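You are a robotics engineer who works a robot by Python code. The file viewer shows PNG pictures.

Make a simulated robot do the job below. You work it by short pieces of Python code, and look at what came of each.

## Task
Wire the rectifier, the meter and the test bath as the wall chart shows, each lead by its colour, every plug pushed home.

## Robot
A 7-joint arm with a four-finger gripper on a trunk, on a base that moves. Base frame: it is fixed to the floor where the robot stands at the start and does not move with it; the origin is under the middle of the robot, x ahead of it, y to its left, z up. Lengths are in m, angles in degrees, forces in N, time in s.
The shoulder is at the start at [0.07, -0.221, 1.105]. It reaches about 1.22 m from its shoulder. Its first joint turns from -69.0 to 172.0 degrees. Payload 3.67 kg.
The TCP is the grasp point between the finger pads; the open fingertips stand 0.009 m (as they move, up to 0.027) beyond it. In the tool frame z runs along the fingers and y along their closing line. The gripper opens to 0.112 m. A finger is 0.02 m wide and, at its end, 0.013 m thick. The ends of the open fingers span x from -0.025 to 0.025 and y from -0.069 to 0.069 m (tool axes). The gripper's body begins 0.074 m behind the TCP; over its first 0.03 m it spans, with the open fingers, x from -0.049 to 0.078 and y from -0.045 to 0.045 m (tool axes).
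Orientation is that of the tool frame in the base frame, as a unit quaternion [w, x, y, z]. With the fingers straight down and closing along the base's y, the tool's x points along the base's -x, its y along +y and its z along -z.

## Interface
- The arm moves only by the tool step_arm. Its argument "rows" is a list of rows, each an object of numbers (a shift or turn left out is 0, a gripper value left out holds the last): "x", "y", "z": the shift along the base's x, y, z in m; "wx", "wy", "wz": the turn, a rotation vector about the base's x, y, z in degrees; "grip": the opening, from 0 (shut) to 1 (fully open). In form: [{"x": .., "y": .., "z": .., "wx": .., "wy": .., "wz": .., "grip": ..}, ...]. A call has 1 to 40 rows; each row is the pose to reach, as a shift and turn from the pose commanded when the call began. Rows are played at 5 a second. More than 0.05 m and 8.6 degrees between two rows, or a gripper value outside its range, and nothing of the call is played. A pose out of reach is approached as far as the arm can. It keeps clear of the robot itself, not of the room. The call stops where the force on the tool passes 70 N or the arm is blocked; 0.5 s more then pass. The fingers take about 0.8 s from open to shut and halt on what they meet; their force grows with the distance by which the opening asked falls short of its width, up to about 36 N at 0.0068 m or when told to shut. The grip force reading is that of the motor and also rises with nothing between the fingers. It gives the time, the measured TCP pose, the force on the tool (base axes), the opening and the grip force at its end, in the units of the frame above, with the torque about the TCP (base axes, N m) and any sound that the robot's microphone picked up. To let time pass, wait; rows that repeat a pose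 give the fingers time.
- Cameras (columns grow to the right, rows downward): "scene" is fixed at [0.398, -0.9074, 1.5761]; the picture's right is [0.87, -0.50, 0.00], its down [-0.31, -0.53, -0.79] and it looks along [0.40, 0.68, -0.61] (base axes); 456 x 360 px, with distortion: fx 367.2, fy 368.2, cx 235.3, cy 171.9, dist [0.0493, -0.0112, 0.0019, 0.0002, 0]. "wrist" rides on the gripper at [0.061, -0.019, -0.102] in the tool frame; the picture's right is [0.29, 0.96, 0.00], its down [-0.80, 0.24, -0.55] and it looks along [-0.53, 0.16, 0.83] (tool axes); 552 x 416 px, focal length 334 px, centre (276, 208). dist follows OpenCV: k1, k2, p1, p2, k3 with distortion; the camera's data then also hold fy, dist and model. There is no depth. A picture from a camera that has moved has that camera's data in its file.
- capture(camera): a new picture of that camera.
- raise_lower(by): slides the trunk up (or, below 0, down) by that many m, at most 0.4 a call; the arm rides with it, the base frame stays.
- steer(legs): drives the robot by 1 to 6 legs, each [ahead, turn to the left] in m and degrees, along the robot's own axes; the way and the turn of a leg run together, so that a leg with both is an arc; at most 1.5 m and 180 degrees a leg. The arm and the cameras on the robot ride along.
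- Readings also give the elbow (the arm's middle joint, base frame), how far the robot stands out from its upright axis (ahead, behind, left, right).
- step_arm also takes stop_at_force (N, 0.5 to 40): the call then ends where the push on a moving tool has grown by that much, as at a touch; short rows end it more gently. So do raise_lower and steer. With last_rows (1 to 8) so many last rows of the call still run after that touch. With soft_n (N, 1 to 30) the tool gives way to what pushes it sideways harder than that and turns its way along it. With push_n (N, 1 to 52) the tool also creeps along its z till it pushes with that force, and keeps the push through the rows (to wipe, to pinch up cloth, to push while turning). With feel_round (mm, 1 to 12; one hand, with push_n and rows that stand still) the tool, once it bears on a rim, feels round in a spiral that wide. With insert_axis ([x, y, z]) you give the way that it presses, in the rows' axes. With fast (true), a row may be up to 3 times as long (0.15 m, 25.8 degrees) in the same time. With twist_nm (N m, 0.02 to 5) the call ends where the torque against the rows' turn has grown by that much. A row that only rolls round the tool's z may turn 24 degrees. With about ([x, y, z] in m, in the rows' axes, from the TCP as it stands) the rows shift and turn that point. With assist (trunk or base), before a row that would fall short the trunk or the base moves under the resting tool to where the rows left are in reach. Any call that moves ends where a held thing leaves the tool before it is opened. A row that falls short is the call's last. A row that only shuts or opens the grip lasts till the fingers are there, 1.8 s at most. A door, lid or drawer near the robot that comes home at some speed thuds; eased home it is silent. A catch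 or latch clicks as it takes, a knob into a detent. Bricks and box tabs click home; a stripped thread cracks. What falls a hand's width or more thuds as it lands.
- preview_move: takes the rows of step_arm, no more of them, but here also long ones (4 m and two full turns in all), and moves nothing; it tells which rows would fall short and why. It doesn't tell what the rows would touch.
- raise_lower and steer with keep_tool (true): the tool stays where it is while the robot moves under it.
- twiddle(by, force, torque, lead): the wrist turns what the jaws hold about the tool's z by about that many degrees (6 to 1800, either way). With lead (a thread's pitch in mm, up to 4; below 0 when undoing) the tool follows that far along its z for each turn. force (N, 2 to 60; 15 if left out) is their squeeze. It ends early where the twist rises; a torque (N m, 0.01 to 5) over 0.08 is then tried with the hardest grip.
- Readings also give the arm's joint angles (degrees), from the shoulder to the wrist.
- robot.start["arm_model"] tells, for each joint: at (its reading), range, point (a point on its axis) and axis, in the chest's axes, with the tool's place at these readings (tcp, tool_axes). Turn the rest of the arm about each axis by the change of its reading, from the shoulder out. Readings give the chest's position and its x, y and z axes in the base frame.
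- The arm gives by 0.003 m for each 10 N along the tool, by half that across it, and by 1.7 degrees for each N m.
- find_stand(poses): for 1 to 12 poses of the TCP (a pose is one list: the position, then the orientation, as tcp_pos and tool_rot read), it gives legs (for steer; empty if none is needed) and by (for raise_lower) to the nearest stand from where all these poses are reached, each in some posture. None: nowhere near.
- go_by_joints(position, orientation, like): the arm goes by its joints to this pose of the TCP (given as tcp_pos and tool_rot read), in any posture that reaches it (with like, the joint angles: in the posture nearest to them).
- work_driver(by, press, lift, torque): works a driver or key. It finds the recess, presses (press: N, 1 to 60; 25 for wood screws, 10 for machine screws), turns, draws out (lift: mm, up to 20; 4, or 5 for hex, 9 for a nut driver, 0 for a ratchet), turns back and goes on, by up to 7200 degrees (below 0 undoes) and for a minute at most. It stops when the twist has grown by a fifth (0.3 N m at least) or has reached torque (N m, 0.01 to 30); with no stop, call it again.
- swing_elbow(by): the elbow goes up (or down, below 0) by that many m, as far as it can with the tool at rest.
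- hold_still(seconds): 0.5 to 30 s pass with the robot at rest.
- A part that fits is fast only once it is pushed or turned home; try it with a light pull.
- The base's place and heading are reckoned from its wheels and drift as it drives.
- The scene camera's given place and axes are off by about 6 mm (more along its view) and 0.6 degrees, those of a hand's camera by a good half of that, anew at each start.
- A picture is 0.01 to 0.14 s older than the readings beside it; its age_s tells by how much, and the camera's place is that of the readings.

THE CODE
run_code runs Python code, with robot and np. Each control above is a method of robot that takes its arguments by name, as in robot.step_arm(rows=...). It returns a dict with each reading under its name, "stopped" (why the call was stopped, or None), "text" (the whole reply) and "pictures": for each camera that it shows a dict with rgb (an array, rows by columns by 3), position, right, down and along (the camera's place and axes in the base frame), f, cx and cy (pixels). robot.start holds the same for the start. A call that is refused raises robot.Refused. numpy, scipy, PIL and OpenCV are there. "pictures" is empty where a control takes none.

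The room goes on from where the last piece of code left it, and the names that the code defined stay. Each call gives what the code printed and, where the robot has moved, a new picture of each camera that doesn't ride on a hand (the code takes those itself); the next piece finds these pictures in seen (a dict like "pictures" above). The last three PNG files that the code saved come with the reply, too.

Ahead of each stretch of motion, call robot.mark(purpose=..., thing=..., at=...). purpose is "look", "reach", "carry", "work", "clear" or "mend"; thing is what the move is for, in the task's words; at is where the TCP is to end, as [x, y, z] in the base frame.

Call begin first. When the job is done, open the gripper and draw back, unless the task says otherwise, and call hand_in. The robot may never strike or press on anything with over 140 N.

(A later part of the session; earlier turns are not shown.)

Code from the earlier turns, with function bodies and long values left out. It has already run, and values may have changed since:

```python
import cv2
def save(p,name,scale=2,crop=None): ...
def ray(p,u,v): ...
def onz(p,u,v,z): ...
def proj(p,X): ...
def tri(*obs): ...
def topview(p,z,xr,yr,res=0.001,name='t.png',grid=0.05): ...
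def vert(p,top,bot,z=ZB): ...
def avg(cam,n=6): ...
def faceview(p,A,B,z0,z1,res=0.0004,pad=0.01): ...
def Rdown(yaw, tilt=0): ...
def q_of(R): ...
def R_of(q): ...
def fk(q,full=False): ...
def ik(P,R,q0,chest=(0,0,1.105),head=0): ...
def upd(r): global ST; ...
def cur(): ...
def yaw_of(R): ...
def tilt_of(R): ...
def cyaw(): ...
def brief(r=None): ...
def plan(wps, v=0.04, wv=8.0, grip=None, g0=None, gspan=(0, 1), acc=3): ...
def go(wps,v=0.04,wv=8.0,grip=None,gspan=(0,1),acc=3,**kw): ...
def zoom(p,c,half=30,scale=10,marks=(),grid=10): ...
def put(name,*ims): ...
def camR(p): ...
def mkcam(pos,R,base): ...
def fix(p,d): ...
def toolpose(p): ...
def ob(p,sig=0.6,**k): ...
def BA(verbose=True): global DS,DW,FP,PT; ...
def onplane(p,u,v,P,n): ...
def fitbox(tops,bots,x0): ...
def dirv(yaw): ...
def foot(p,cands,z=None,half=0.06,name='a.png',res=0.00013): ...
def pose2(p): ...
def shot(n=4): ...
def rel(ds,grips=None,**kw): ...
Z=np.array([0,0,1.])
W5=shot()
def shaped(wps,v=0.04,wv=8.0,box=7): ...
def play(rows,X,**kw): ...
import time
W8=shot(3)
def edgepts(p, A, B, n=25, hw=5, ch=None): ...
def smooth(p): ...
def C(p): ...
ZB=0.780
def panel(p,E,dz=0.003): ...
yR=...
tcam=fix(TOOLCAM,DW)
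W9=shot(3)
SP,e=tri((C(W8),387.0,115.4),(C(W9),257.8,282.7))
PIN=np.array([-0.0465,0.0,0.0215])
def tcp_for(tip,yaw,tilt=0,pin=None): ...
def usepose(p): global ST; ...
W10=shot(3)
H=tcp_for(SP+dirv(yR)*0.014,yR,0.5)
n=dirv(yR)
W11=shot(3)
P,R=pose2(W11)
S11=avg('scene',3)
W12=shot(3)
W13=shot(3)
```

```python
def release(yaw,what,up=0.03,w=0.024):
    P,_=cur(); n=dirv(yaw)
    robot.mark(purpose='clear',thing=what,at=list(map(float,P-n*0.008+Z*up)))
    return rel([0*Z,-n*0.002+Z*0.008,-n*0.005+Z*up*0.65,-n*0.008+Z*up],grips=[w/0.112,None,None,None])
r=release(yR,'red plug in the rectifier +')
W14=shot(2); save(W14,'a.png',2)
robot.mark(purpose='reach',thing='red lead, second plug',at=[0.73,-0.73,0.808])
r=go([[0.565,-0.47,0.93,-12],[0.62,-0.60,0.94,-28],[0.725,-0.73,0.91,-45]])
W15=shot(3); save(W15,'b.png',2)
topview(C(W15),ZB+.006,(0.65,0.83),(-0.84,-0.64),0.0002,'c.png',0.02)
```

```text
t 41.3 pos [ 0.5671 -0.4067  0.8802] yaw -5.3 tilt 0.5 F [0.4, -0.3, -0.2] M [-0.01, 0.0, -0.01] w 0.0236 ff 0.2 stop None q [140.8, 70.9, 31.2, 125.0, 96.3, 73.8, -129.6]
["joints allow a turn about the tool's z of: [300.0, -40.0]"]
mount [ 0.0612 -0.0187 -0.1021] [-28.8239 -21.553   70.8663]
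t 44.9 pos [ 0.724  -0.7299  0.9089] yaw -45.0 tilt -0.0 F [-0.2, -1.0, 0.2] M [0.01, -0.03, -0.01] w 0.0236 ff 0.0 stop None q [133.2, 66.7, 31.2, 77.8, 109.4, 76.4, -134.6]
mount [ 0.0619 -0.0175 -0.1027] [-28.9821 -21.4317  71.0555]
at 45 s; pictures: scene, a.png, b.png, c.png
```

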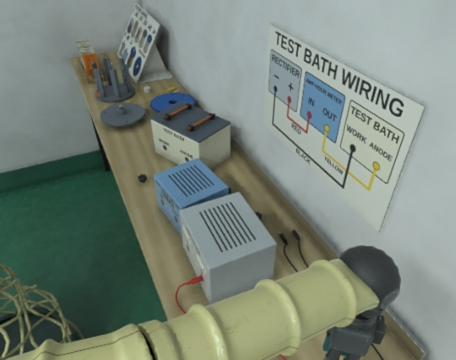

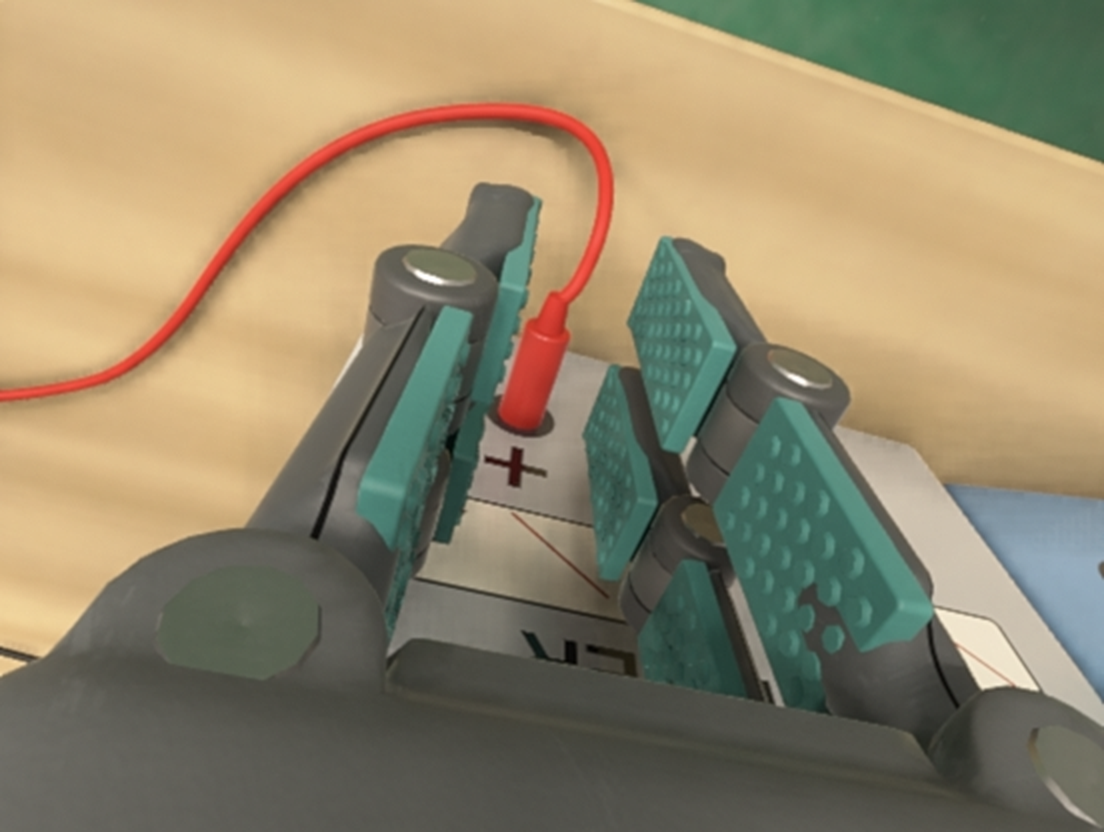

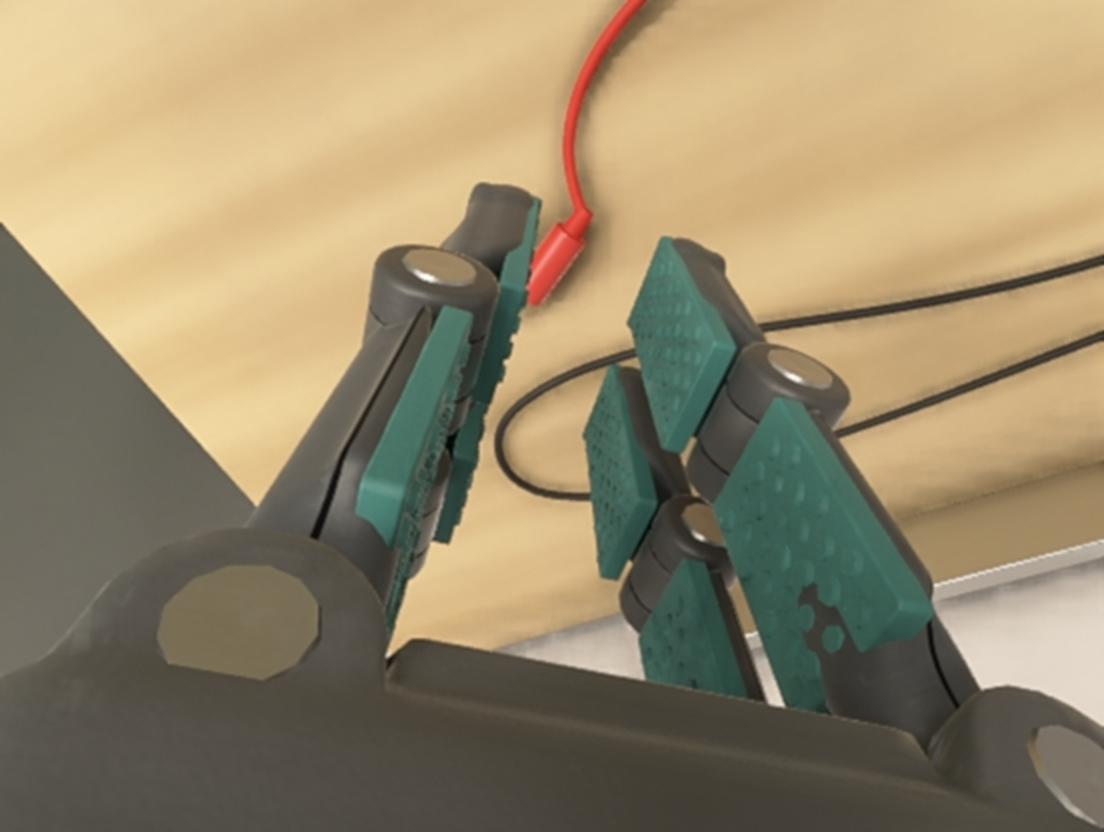

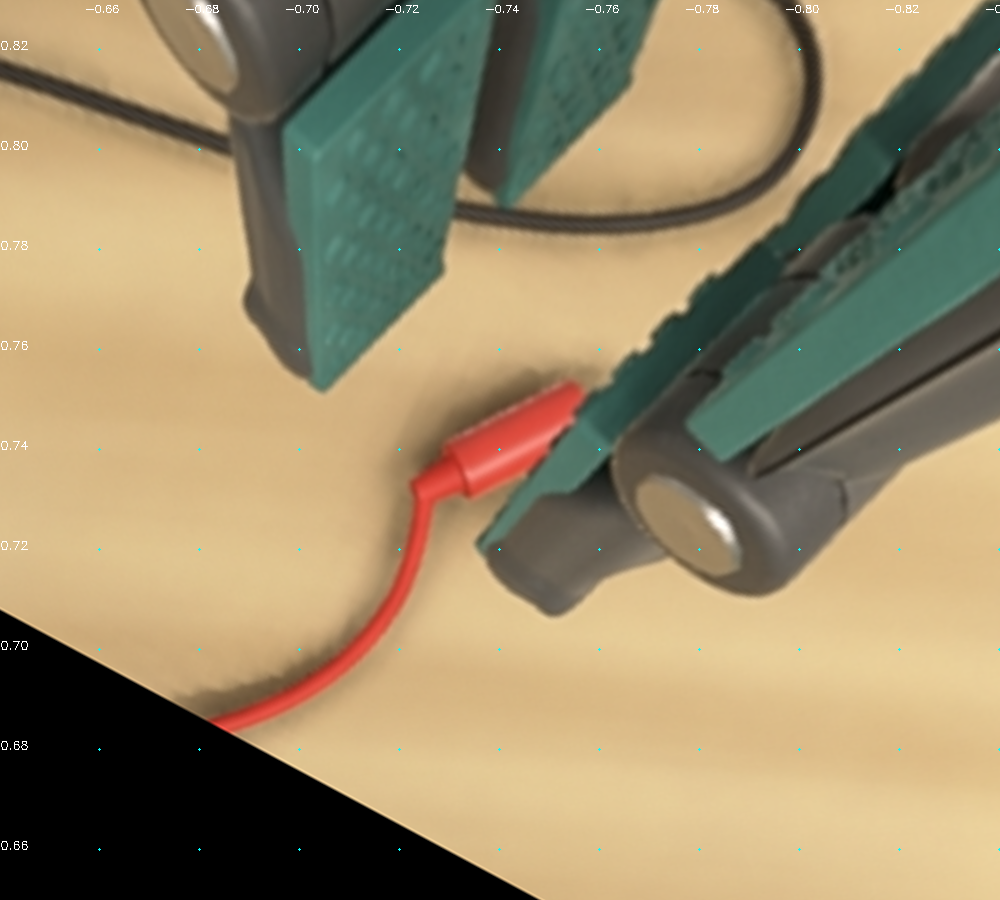

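```python
usepose(W15)
y2=-64.8; G=np.array([0.7315,-0.7235,0])+dirv(y2)*0.006
a=G+dirv(y2-90)*0.009
r=go([[a[0],a[1],0.826,y2]],v=0.025,grip=0.042/0.112)
W16=shot(3); save(W16,'b.png',2)
foot(C(W16),[(G,y2,0.0125),(pose2(W16)[0],cyaw(),0.042)],z=ZB+0.006)
```

```text
t 46.6 pos [ 0.7265 -0.7329  0.8265] yaw -64.8 tilt -0.3 F [-0.1, 0.9, 0.7] M [-0.03, -0.02, -0.01] w 0.0423 ff 0.1 stop None q [126.2, 65.6, 29.7, 76.7, 111.1, 68.7, -115.8]
mount [ 0.0607 -0.0186 -0.1023] [-28.77   -21.4935  70.9338]
at 47 s; pictures: scene, b.png, a.png
```

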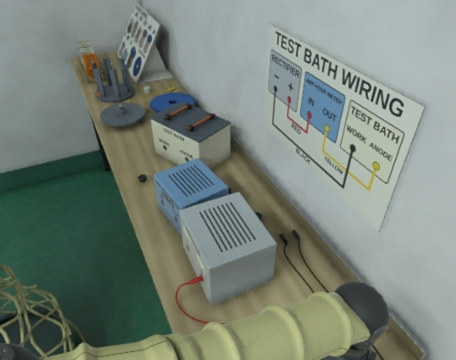

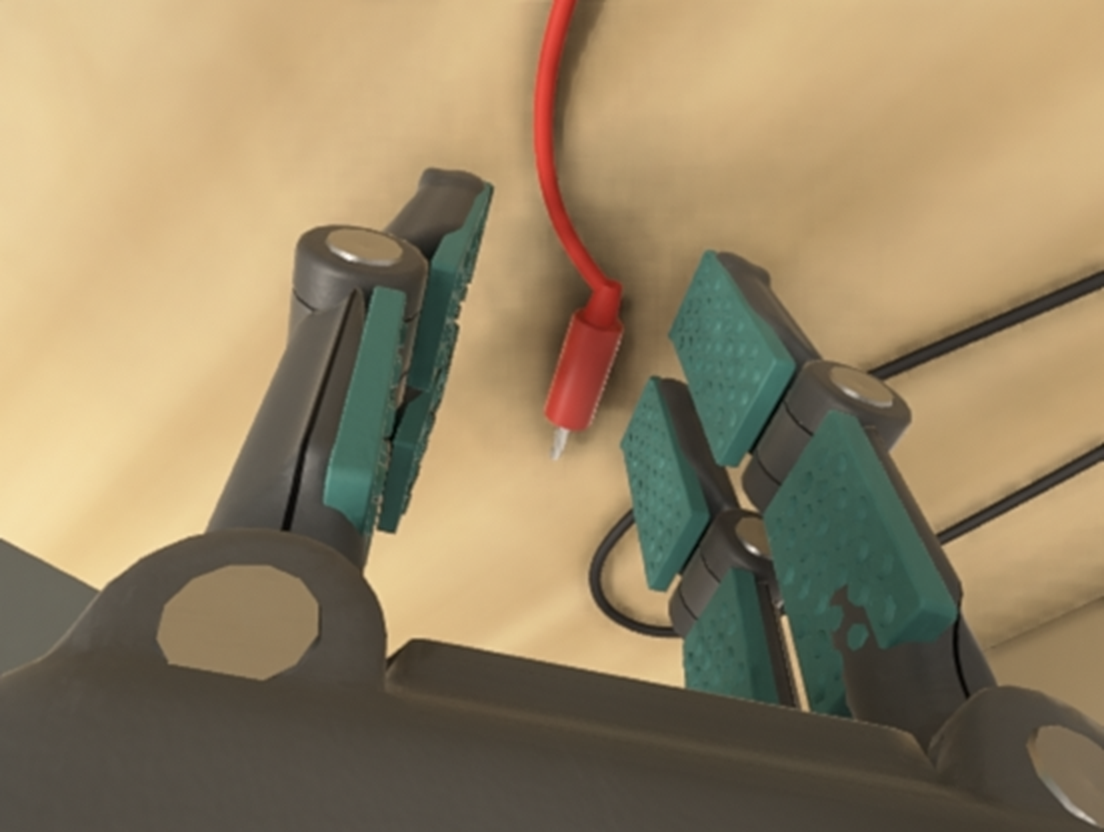

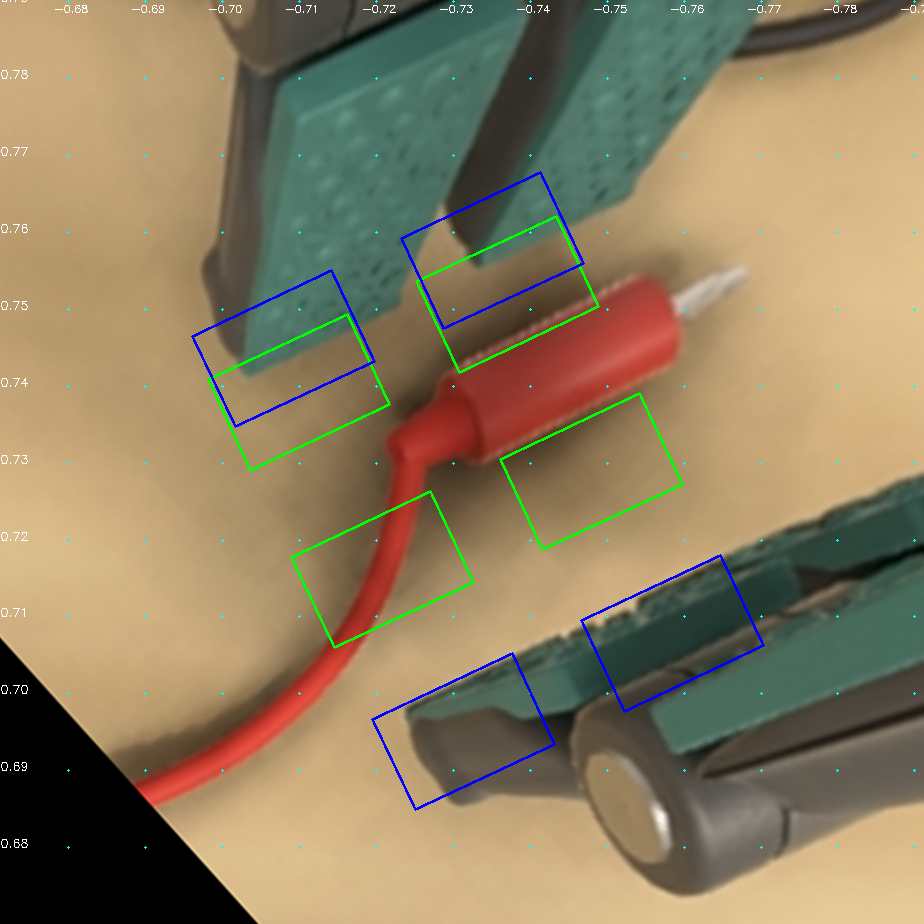

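```python
def touchdown(p,G=None,zt=0.807):
    P,_=pose2(p); d=np.zeros(3) if G is None else np.array([G[0]-P[0],G[1]-P[1],0])
    zs=list(np.arange(P[2]-0.005,zt+0.003,-0.005))+list(np.arange(zt+0.002,zt-0.0051,-0.001)); m=max(1,len(zs)-8)
    return rel([Z*(z-P[2])+d*min(1,(i+1)/m) for i,z in enumerate(zs)],stop_at_force=3)
r=touchdown(W16)
G=np.array([0.755,-0.768,0])-dirv(-63.5)*0.047
P,_=pose2(W16); d=G-P; d[2]=0
r=rel([d*0.33+Z*0.0009,d*0.66+Z*0.0012,d+Z*0.0013,d+Z*0.0013],grips=[0.034/.112,0.026/.112,0.018/.112,0.018/.112])
W17=shot(3); save(W17,'b.png',2)
foot(C(W17),[(G,y2,0.0125),(pose2(W17)[0],cyaw(),0.018)],z=ZB+0.006)
```

```text
t 48.6 pos [ 0.7264 -0.7323  0.8069] yaw -64.8 tilt -0.3 F [0.4, 0.6, 1.2] M [-0.01, -0.03, 0.0] w 0.0423 ff 0.0 stop stopped in row 8: the force on the tool changed by as much as was asked; the commanded pose now lies on the row's line, as far along as the tool got q [123.5, 65.3, 30.1, 75.4, 111.9, 66.8, -116.9]
["joints allow a turn about the tool's z of: [310.0, -50.0]", "stopped in row 8: the force on the tool changed by as much as was asked; the commanded pose now lies on the row's line, as far along as the tool got"]
t 49.5 pos [ 0.7332 -0.7255  0.8079] yaw -64.6 tilt -0.0 F [-0.4, -0.4, 0.2] M [0.0, -0.02, 0.02] w 0.0185 ff 0.1 stop None q [123.5, 64.6, 30.3, 75.9, 111.8, 66.4, -115.8]
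["joints allow a turn about the tool's z of: [310.0, -50.0]"]
mount [ 0.0614 -0.0175 -0.1038] [-28.8027 -21.6002  71.2359]
at 50 s; pictures: scene, b.png, a.png
```

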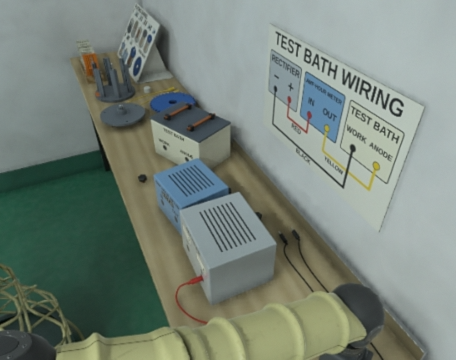

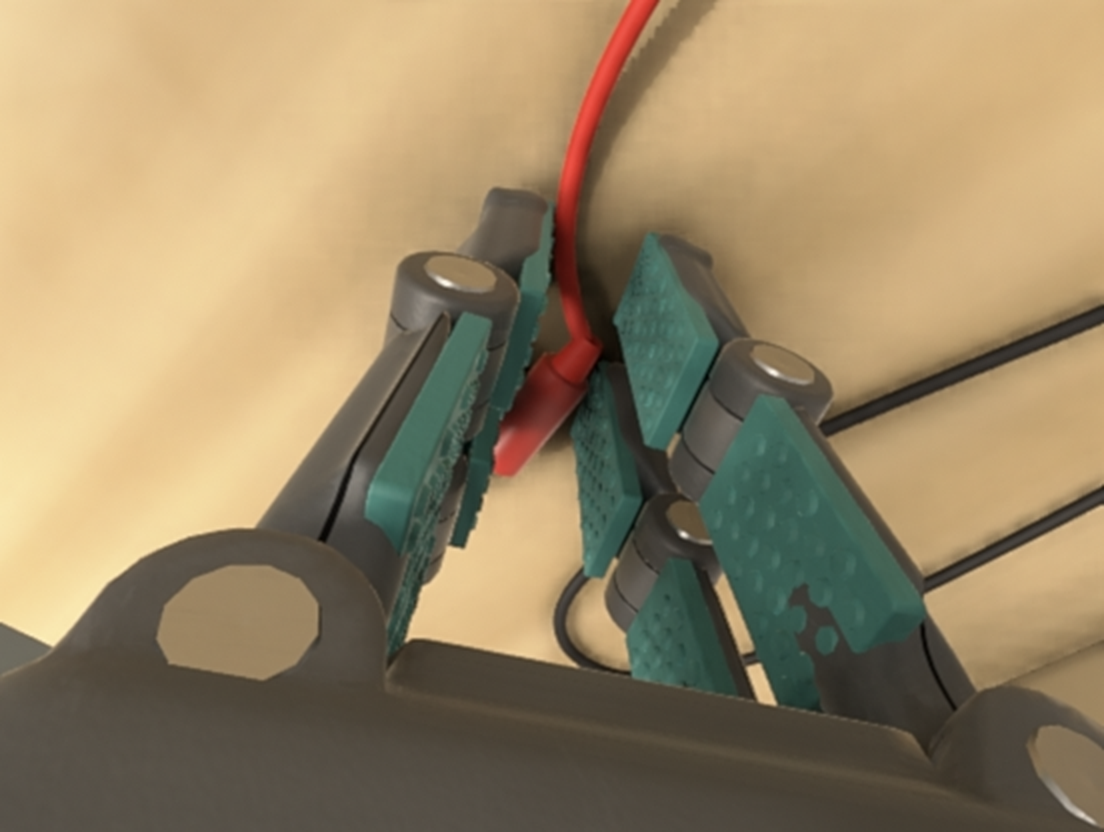

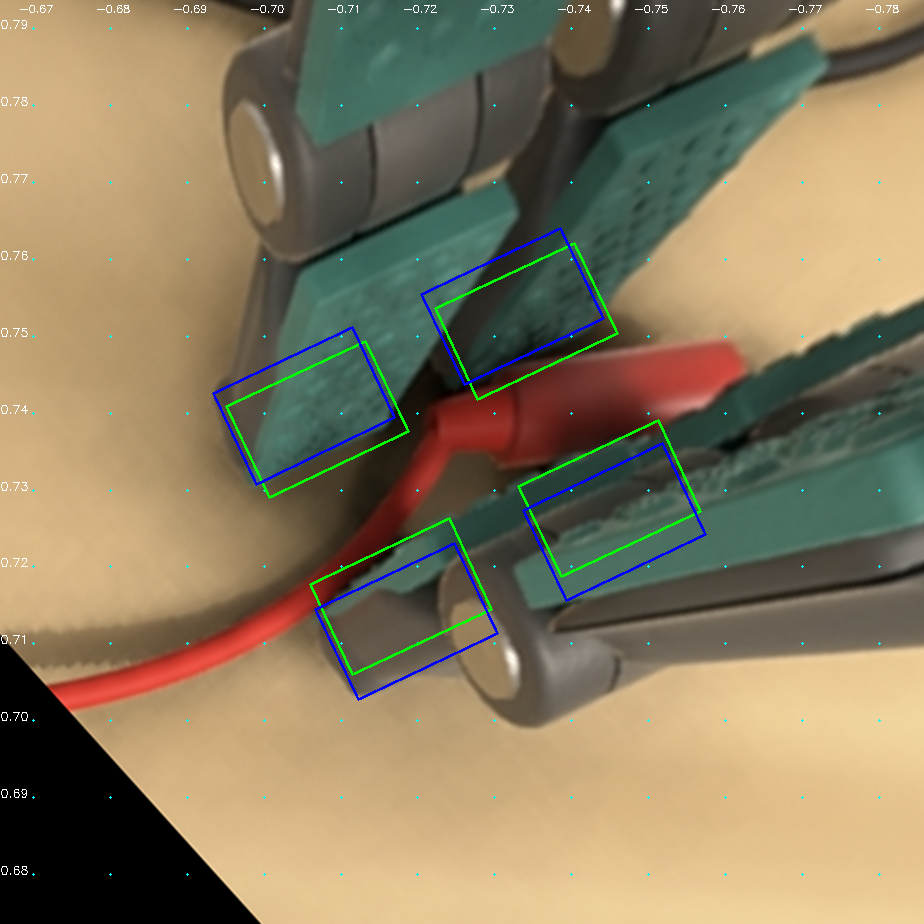

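```python
d=dirv(y2)*0.0025-Z*0.0004
r=rel([d,d,d],grips=[None,0,0])
W18=shot(3); put('a.png',zoom(W5,(272,205),56,7),zoom(W18,(272,205),56,7))
```

```text
t 51.0 pos [ 0.7353 -0.7268  0.809 ] yaw -64.6 tilt -0.0 F [-1.1, 0.8, 0.9] M [-0.06, -0.03, -0.05] w 0.0126 ff 35.5 stop None q [122.8, 64.5, 30.6, 75.1, 112.3, 66.3, -116.6]
['mean force: [-0.22, 0.3, 0.4]', "joints allow a turn about the tool's z of: [310.0, -50.0]"]
mount [ 0.0616 -0.0194 -0.1016] [-28.8131 -21.5651  71.1785]
zoom origin 216 149 scale 7
zoom origin 216 149 scale 7
at 51 s; pictures: scene, a.png
```

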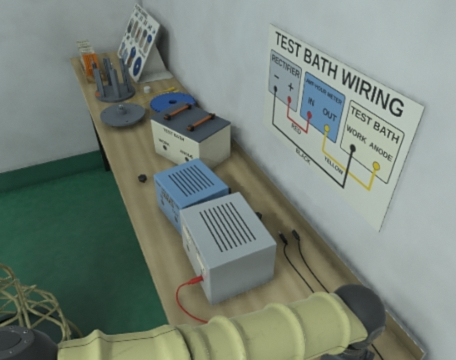

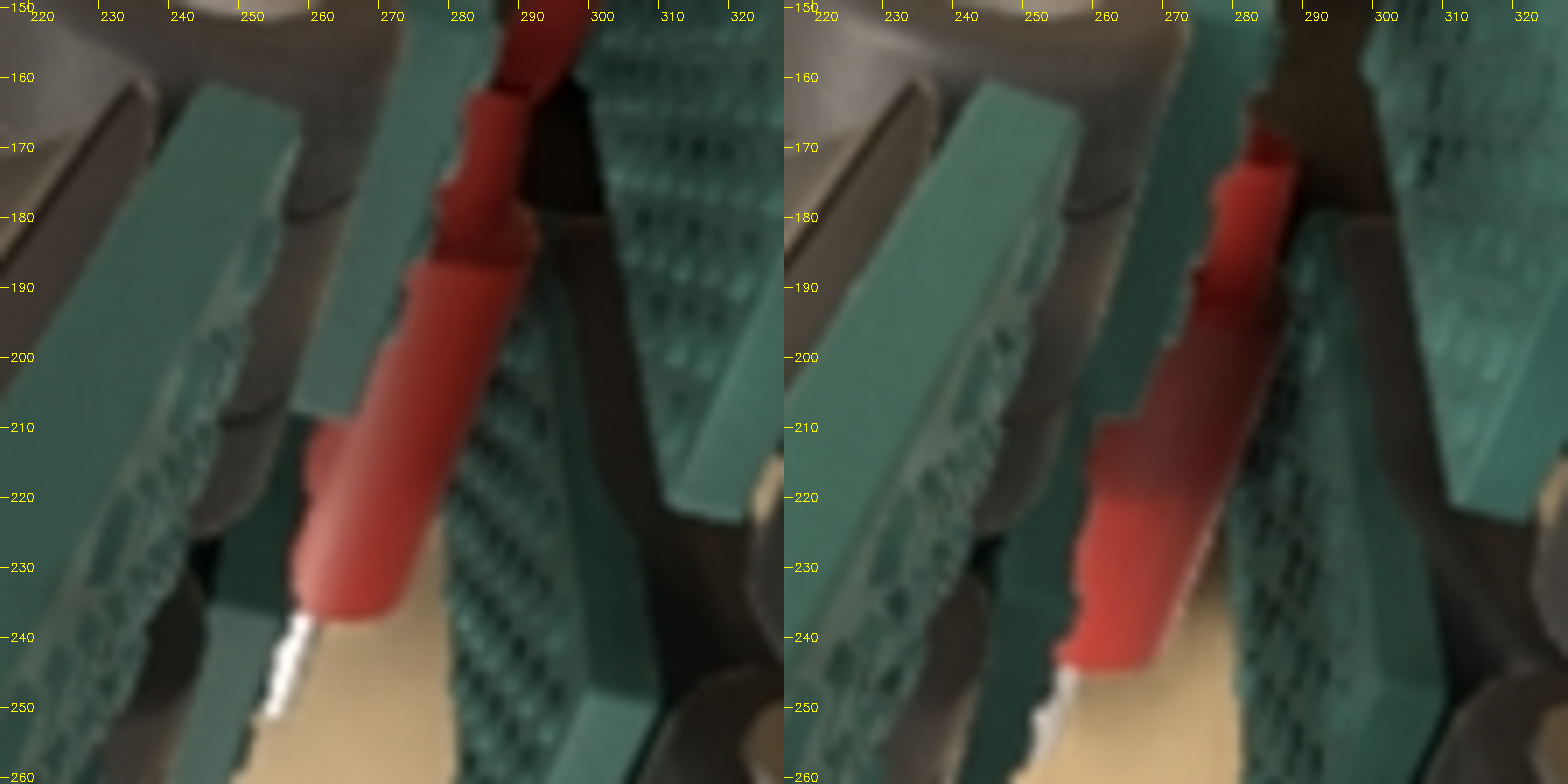

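```python
usepose(W18)
robot.mark(purpose='carry',thing='red lead, second plug, to the meter IN',at=[0.57,-0.123,0.849])
r=go([[0.70,-0.69,0.92,-58],[0.575,-0.50,1.04,-38],[0.562,-0.275,0.98,-22]])
W19=shot(3); save(W19,'b.png',2.5); S19=avg('scene',3)
P,R=pose2(W19); put('a.png',zoom(S19,proj(C(S19),P),40,12))
```

```text
t 54.9 pos [ 0.564  -0.2757  0.9801] yaw -22.0 tilt 0.2 F [-0.2, 0.7, 0.4] M [-0.03, -0.03, -0.01] w 0.0126 ff 36.2 stop None q [141.6, 56.8, 41.7, 127.9, 109.4, 73.7, -101.1]
mount [ 0.0604 -0.0194 -0.1029] [-28.8265 -21.4703  71.0142]
zoom origin 115 164 scale 12
at 55 s; pictures: scene, b.png, a.png
```

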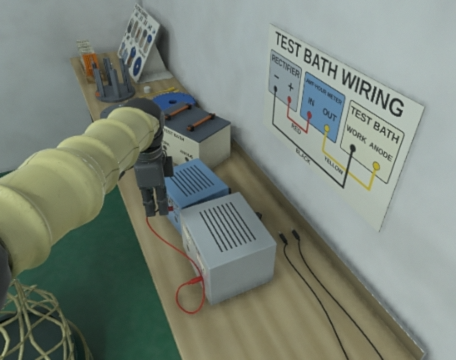

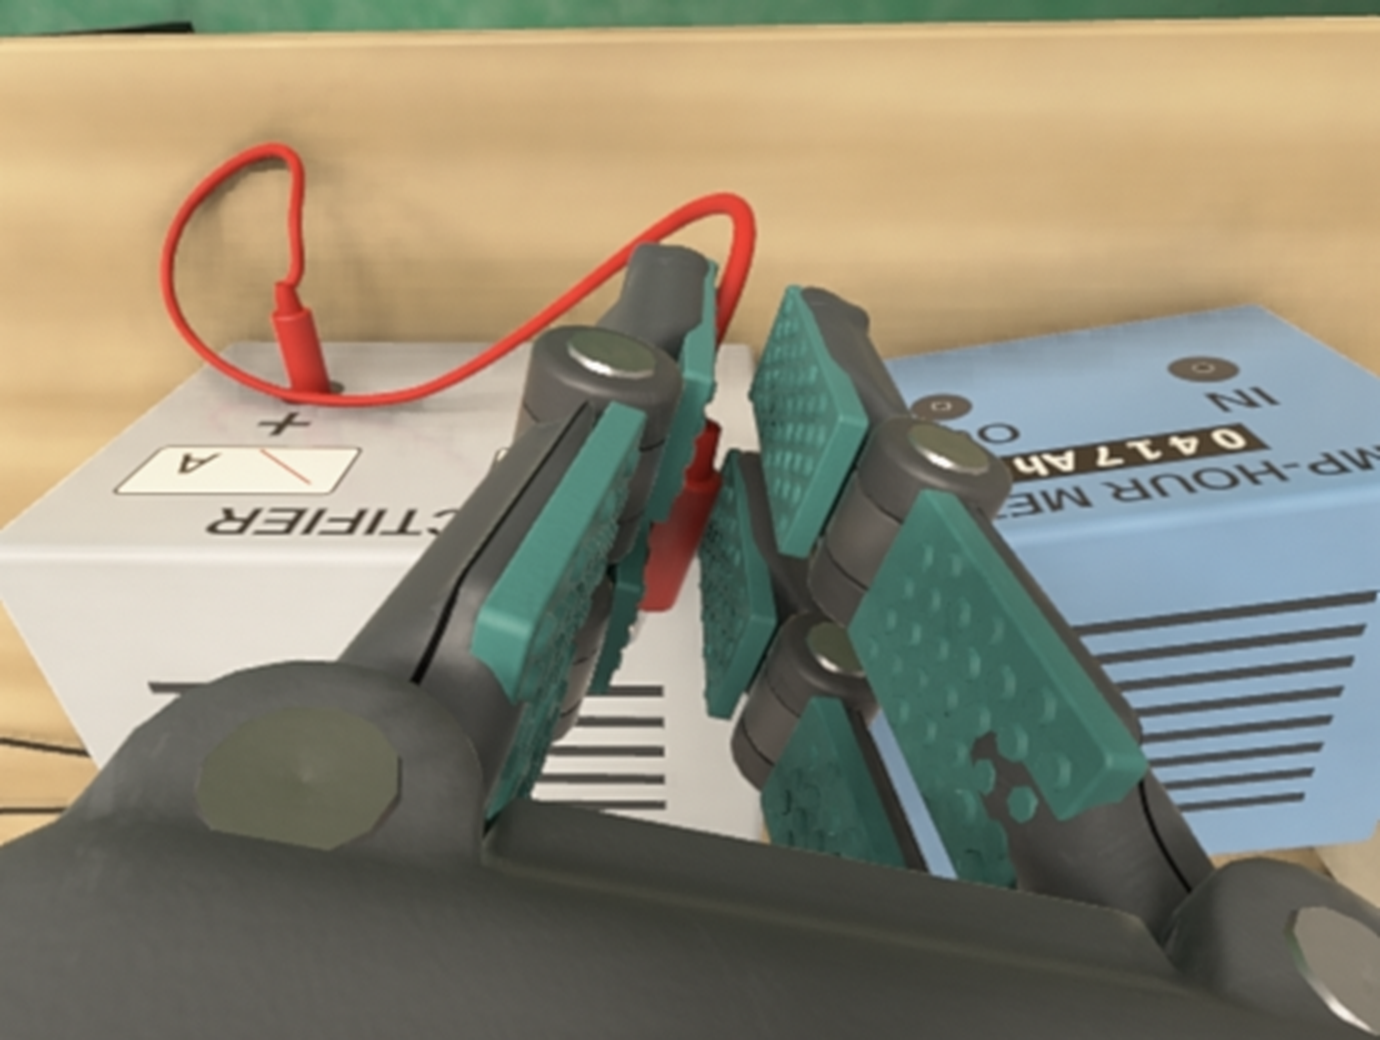

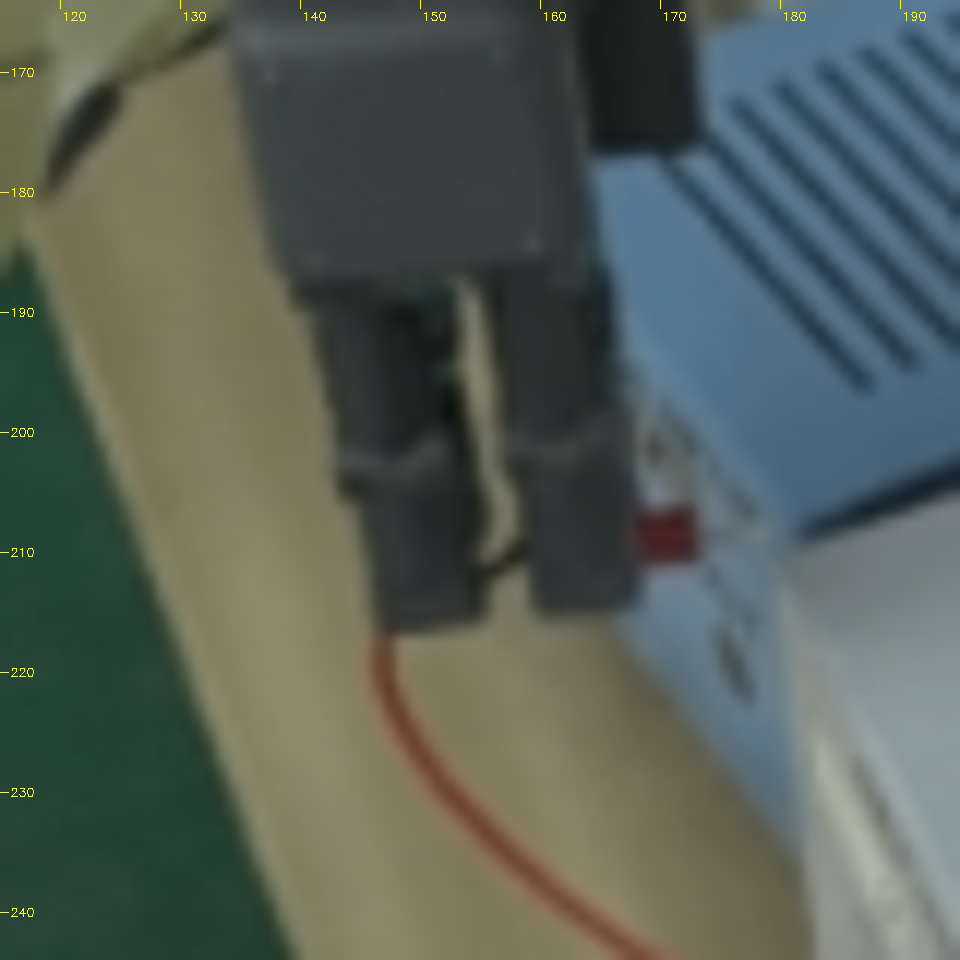

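```python
def ringfit(p,guess,yaw,show=None,rad=0.0075,rng=3):
    # match a drawn socket (hole, bright rim, dark disc) to the picture round a guessed pixel
    c=C(p); im=np.asarray(p['rgb'],float); g=im.mean(2)
    o,d=ray(c,*guess); X=o+d*(0.8274-o[2])/d[2]; l=dirv(yaw+90)
    J=np.array([proj(c,X+l*1e-3)-proj(c,X-l*1e-3),proj(c,X+Z*1e-3)-proj(c,X-Z*1e-3)]).T/2e-3; Ji=np.linalg.inv(J)
    u0,v0=int(guess[0]),int(guess[1]); h=20
    U,V=np.meshgrid((np.arange(2*h*4)+.5)/4+u0-h,(np.arange(2*h*4)+.5)/4+v0-h)
    sub=g[v0-h:v0+h,u0-h:u0+h]; rgb=im[v0-h:v0+h,u0-h:u0+h]; ok=cv2.erode((rgb[...,1]<rgb[...,0]+3).astype(np.uint8),np.ones((3,3)))>0
    best=(-2,None)
    def score(uv):
        r=np.linalg.norm(np.stack([U-uv[0],V-uv[1]],-1)@Ji.T,axis=2)
        t=np.where(r<0.002,-0.4,np.where(r<0.0032,1.0,0.)); t=cv2.GaussianBlur(t,(0,0),3).reshape(2*h,4,2*h,4).mean((1,3))
        m=(r.reshape(2*h,4,2*h,4).mean((1,3))<rad)&ok
        return np.corrcoef(t[m],sub[m])[0,1]
    c0=np.array(guess,float)
    for st,k in ((1,rng),(0.2,4)):
        best=max(((score(c0+[a*st,b*st]),tuple(c0+[a*st,b*st])) for a in range(-k,k+1) for b in range(-k,k+1))); c0=np.array(best[1])
    print('ring',c0,'corr %.2f'%best[0]); return c0
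uI=ringfit(W19,(481,147.5),4,rad=0.006); uO=ringfit(W19,(376.5,162.5),4,rad=0.006); ringfit(W9,(258,283),yR); ringfit(W10,(251,258),yR); ringfit(W8,(387,115.4),yR,rad=0.006); uM=ringfit(W8,(524,89.5),yR,rad=0.006)
E=edgepts(W19,(362,143),(495,122)); Pm,yM=panel(W19,E); print(Pm,yM)
SI,SO=[onplane(C(W19),*uv,Pm-dirv(yM)*0.0004,dirv(yM)) for uv in (uI,uO)]; print(SI,SO)
put('a.png',zoom(W19,uI,30,10,[uI]+list(E)),zoom(W19,uO,30,10,[uO]+list(E)))
usepose(W19)
PIN=np.array([-0.051,0,0.0215])
T=SI-dirv(yM)*0.078+dirv(yM+90)*-0.008; T[2]=0.857
r=go([[0.52,-0.16,1.19,-8],[0.535,-0.135,1.0,0],[*T,yM]],v=0.04)
time.sleep(0.5)
W20=shot(3); save(W20,'b.png',2.5); S20=avg('scene',3); save(S20,'c.png',5,(100,150,280,330))
```

```text
ring [481.2 147.3] corr 0.93
ring [376.5 162.5] corr 0.93
ring [258.  282.8] corr 0.95
ring [250.6 258. ] corr 0.88
ring [387.2 115.4] corr 0.93
ring [524.2  89.3] corr 0.89
[ 0.6271 -0.1444  0.783 ] 4.35158655938693
[ 0.6247 -0.1188  0.8275] [ 0.6311 -0.2021  0.8275]
zoom origin 451 117 scale 10
zoom origin 346 132 scale 10
t 58.8 pos [ 0.5453 -0.1326  0.8547] yaw 4.0 tilt -0.3 F [-0.2, 0.0, 0.1] M [0.0, 0.01, -0.01] w 0.0126 ff 36.2 stop None q [125.5, 38.2, 45.2, 130.5, 99.8, 57.5, -105.7]
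mount [ 0.0608 -0.0165 -0.1036] [-28.8347 -21.5512  70.9461]
at 59 s; pictures: scene, a.png, b.png, c.png
```

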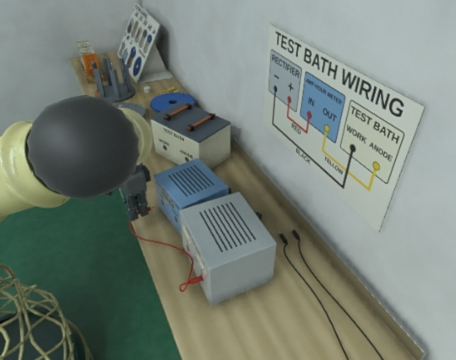

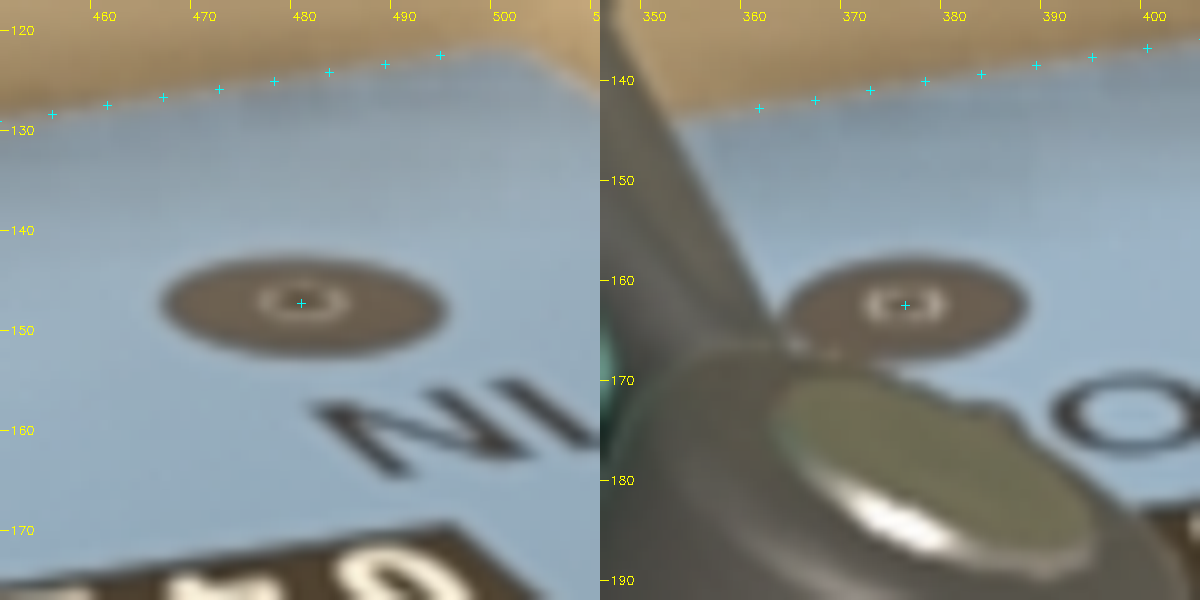

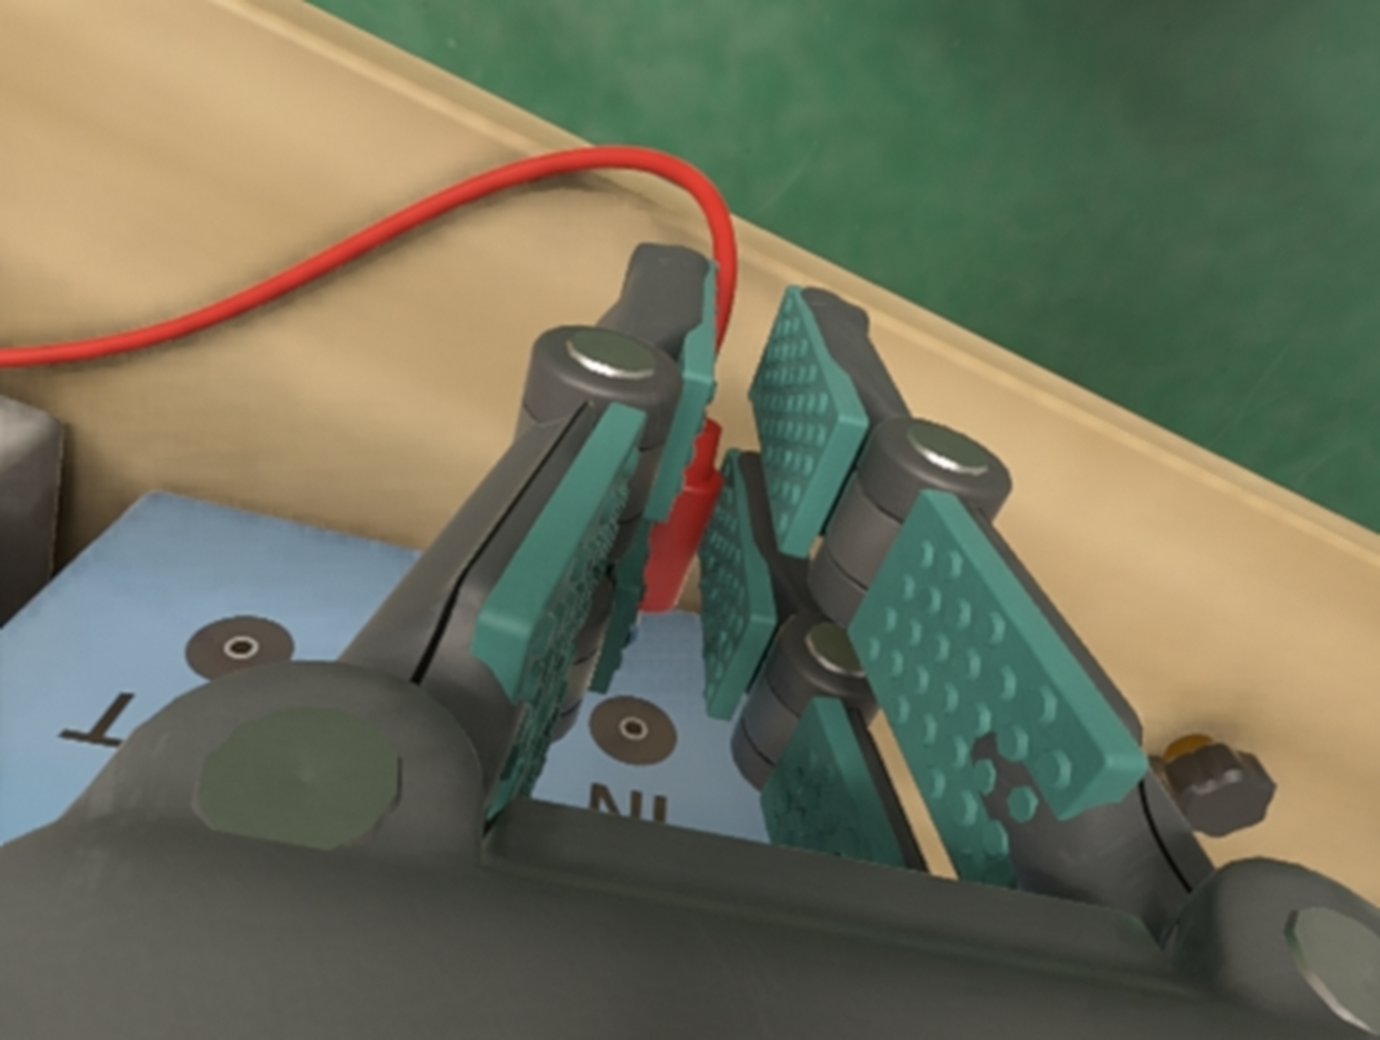

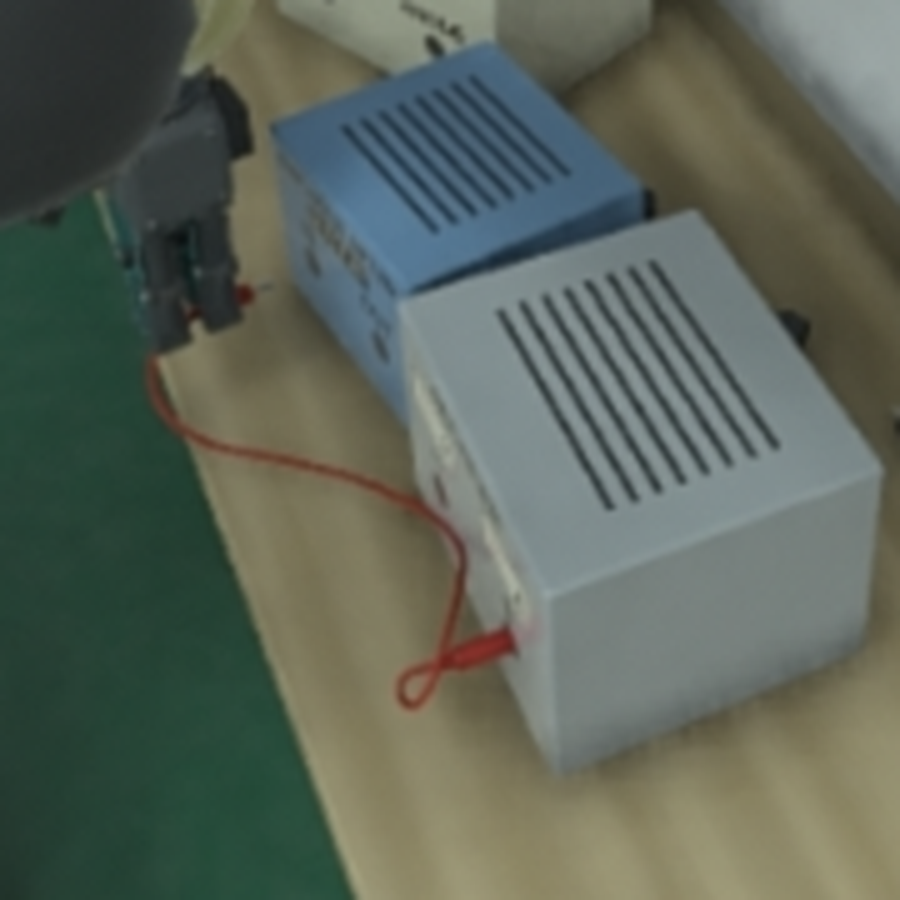

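```python
uI2=ringfit(W20,(253,291),yM); uO2=ringfit(W20,(96,259),yM,rad=0.005)
SI,e=tri((C(W19),*uI),(C(W20),*uI2)); print(SI,e); SO,e=tri((C(W19),*uO),(C(W20),*uO2)); print(SO,e)
ZS=0.8274
SIa=onz(C(W20),*uI2,ZS); print(SIa, onz(C(W20),*uO2,ZS))
def lineup(p,Sk,yaw,tilt=0.5,gap=0.005):
    usepose(p); T=tcp_for(Sk-dirv(yaw)*gap,yaw,tilt)
    go([[*T,yaw,tilt]],v=0.015)
    q=shot(3); P,R=pose2(q); print('tip-aim',P+R.apply(PIN)-(Sk-dirv(yaw)*gap))
    u=ringfit(q,proj(C(q),Sk),yaw,rng=4)
    h=onz(tcam,*u,PIN[2]); print('hole in tool minus pin',h-PIN)
    put('a.png',zoom(q,(258,260),30,16,[u,proj(tcam,PIN+[-gap,0,0])])); return q,h-PIN
W21,hp=lineup(W20,SIa,yM)
```

```text
ring [253.6 291.4] corr 0.96
ring [ 96.6 259. ] corr 0.97
[ 0.6258 -0.1175  0.8255] [0.0001, 0.0001]
[ 0.6316 -0.2018  0.8262] [0.0001, 0.0001]
[ 0.6238 -0.1179  0.8274] [ 0.6302 -0.2014  0.8274]
t 59.9 pos [ 0.5682 -0.1229  0.8495] yaw 4.6 tilt 0.9 F [0.1, 0.1, -1.6] M [0.01, 0.01, -0.02] w 0.0126 ff 36.3 stop None q [124.3, 36.9, 45.7, 128.0, 99.1, 56.7, -106.5]
mount [ 0.0613 -0.0184 -0.1047] [-28.9461 -21.6123  70.9522]
tip-aim [ 0.0006 -0.0005  0.0024]
ring [250.8559 262.5121] corr 0.95
hole in tool minus pin [-0.0027  0.0005  0.    ]
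zoom origin 228 230 scale 16
at 60 s; pictures: scene, a.png
```

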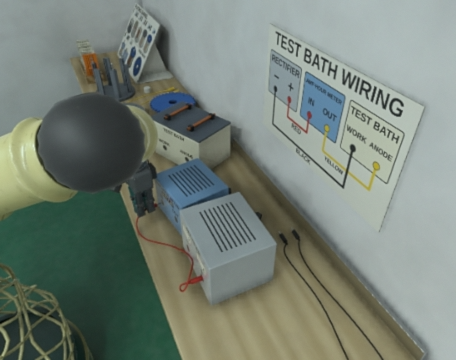

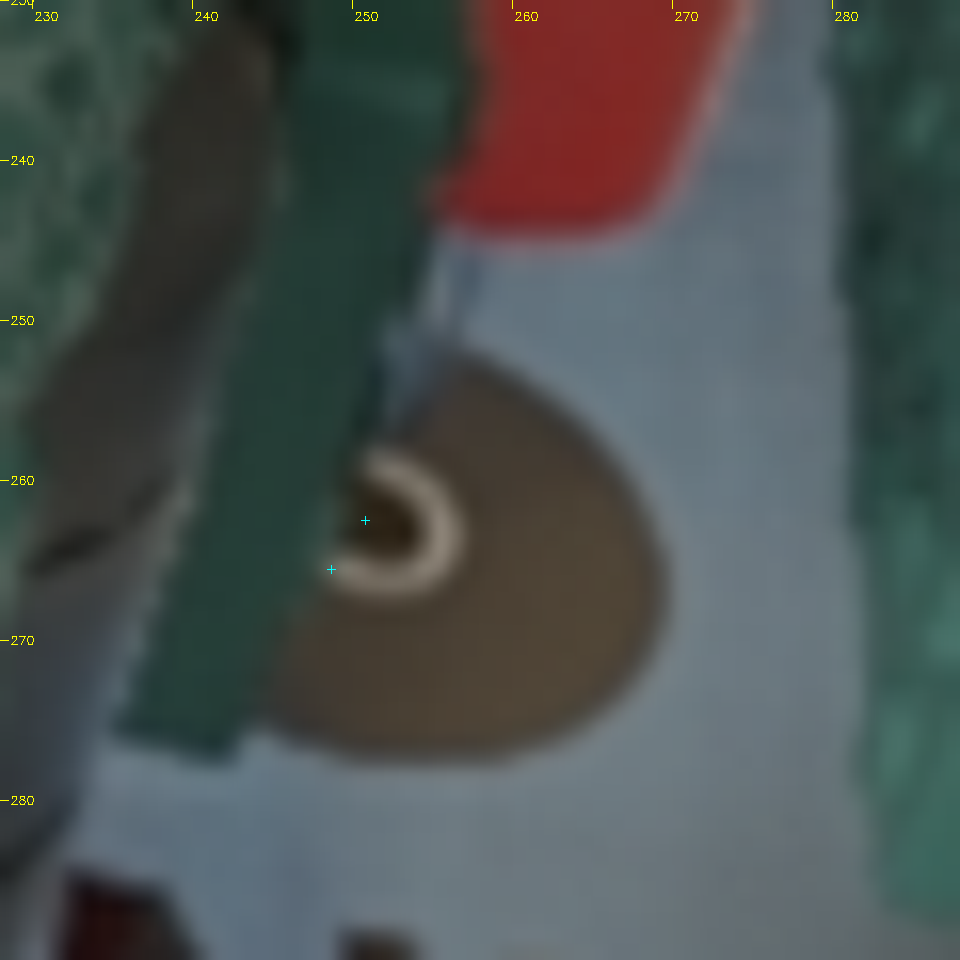

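```python
def check(Sk,yaw):
    q=shot(3); P,R=pose2(q); e=P+R.apply(PIN)-Sk; print('tip-socket along,left,up',np.array([e@dirv(yaw),e@dirv(yaw+90),e[2]]))
    u=ringfit(q,proj(C(q),Sk),yaw,rng=4)
    h=onz(tcam,*u,PIN[2]); print('hole in tool minus pin',h-PIN)
    put('a.png',zoom(q,(258,260),30,16,[u,proj(tcam,PIN)])); return q,h-PIN
n=dirv(yM)
r=rel([n*0.0015-Z*0.0022+dirv(yM+90)*0.0007])
W22,hp=check(SIa,yM)
```

```text
t 60.4 pos [ 0.5696 -0.122   0.8492] yaw 4.6 tilt 0.9 F [-0.7, 0.2, -0.3] M [0.02, 0.02, -0.04] w 0.0126 ff 35.1 stop None q [124.1, 36.7, 45.6, 127.9, 98.9, 56.6, -106.4]
["joints allow a turn about the tool's z of: [330.0, -60.0]"]
mount [ 0.0622 -0.0187 -0.1012] [-28.9098 -21.5548  71.0153]
tip-socket along,left,up [-0.0034  0.0001  0.0002]
ring [249.3088 264.1797] corr 0.94
hole in tool minus pin [-0.004  0.     0.   ]
zoom origin 228 230 scale 16
at 60 s; pictures: scene, a.png
```

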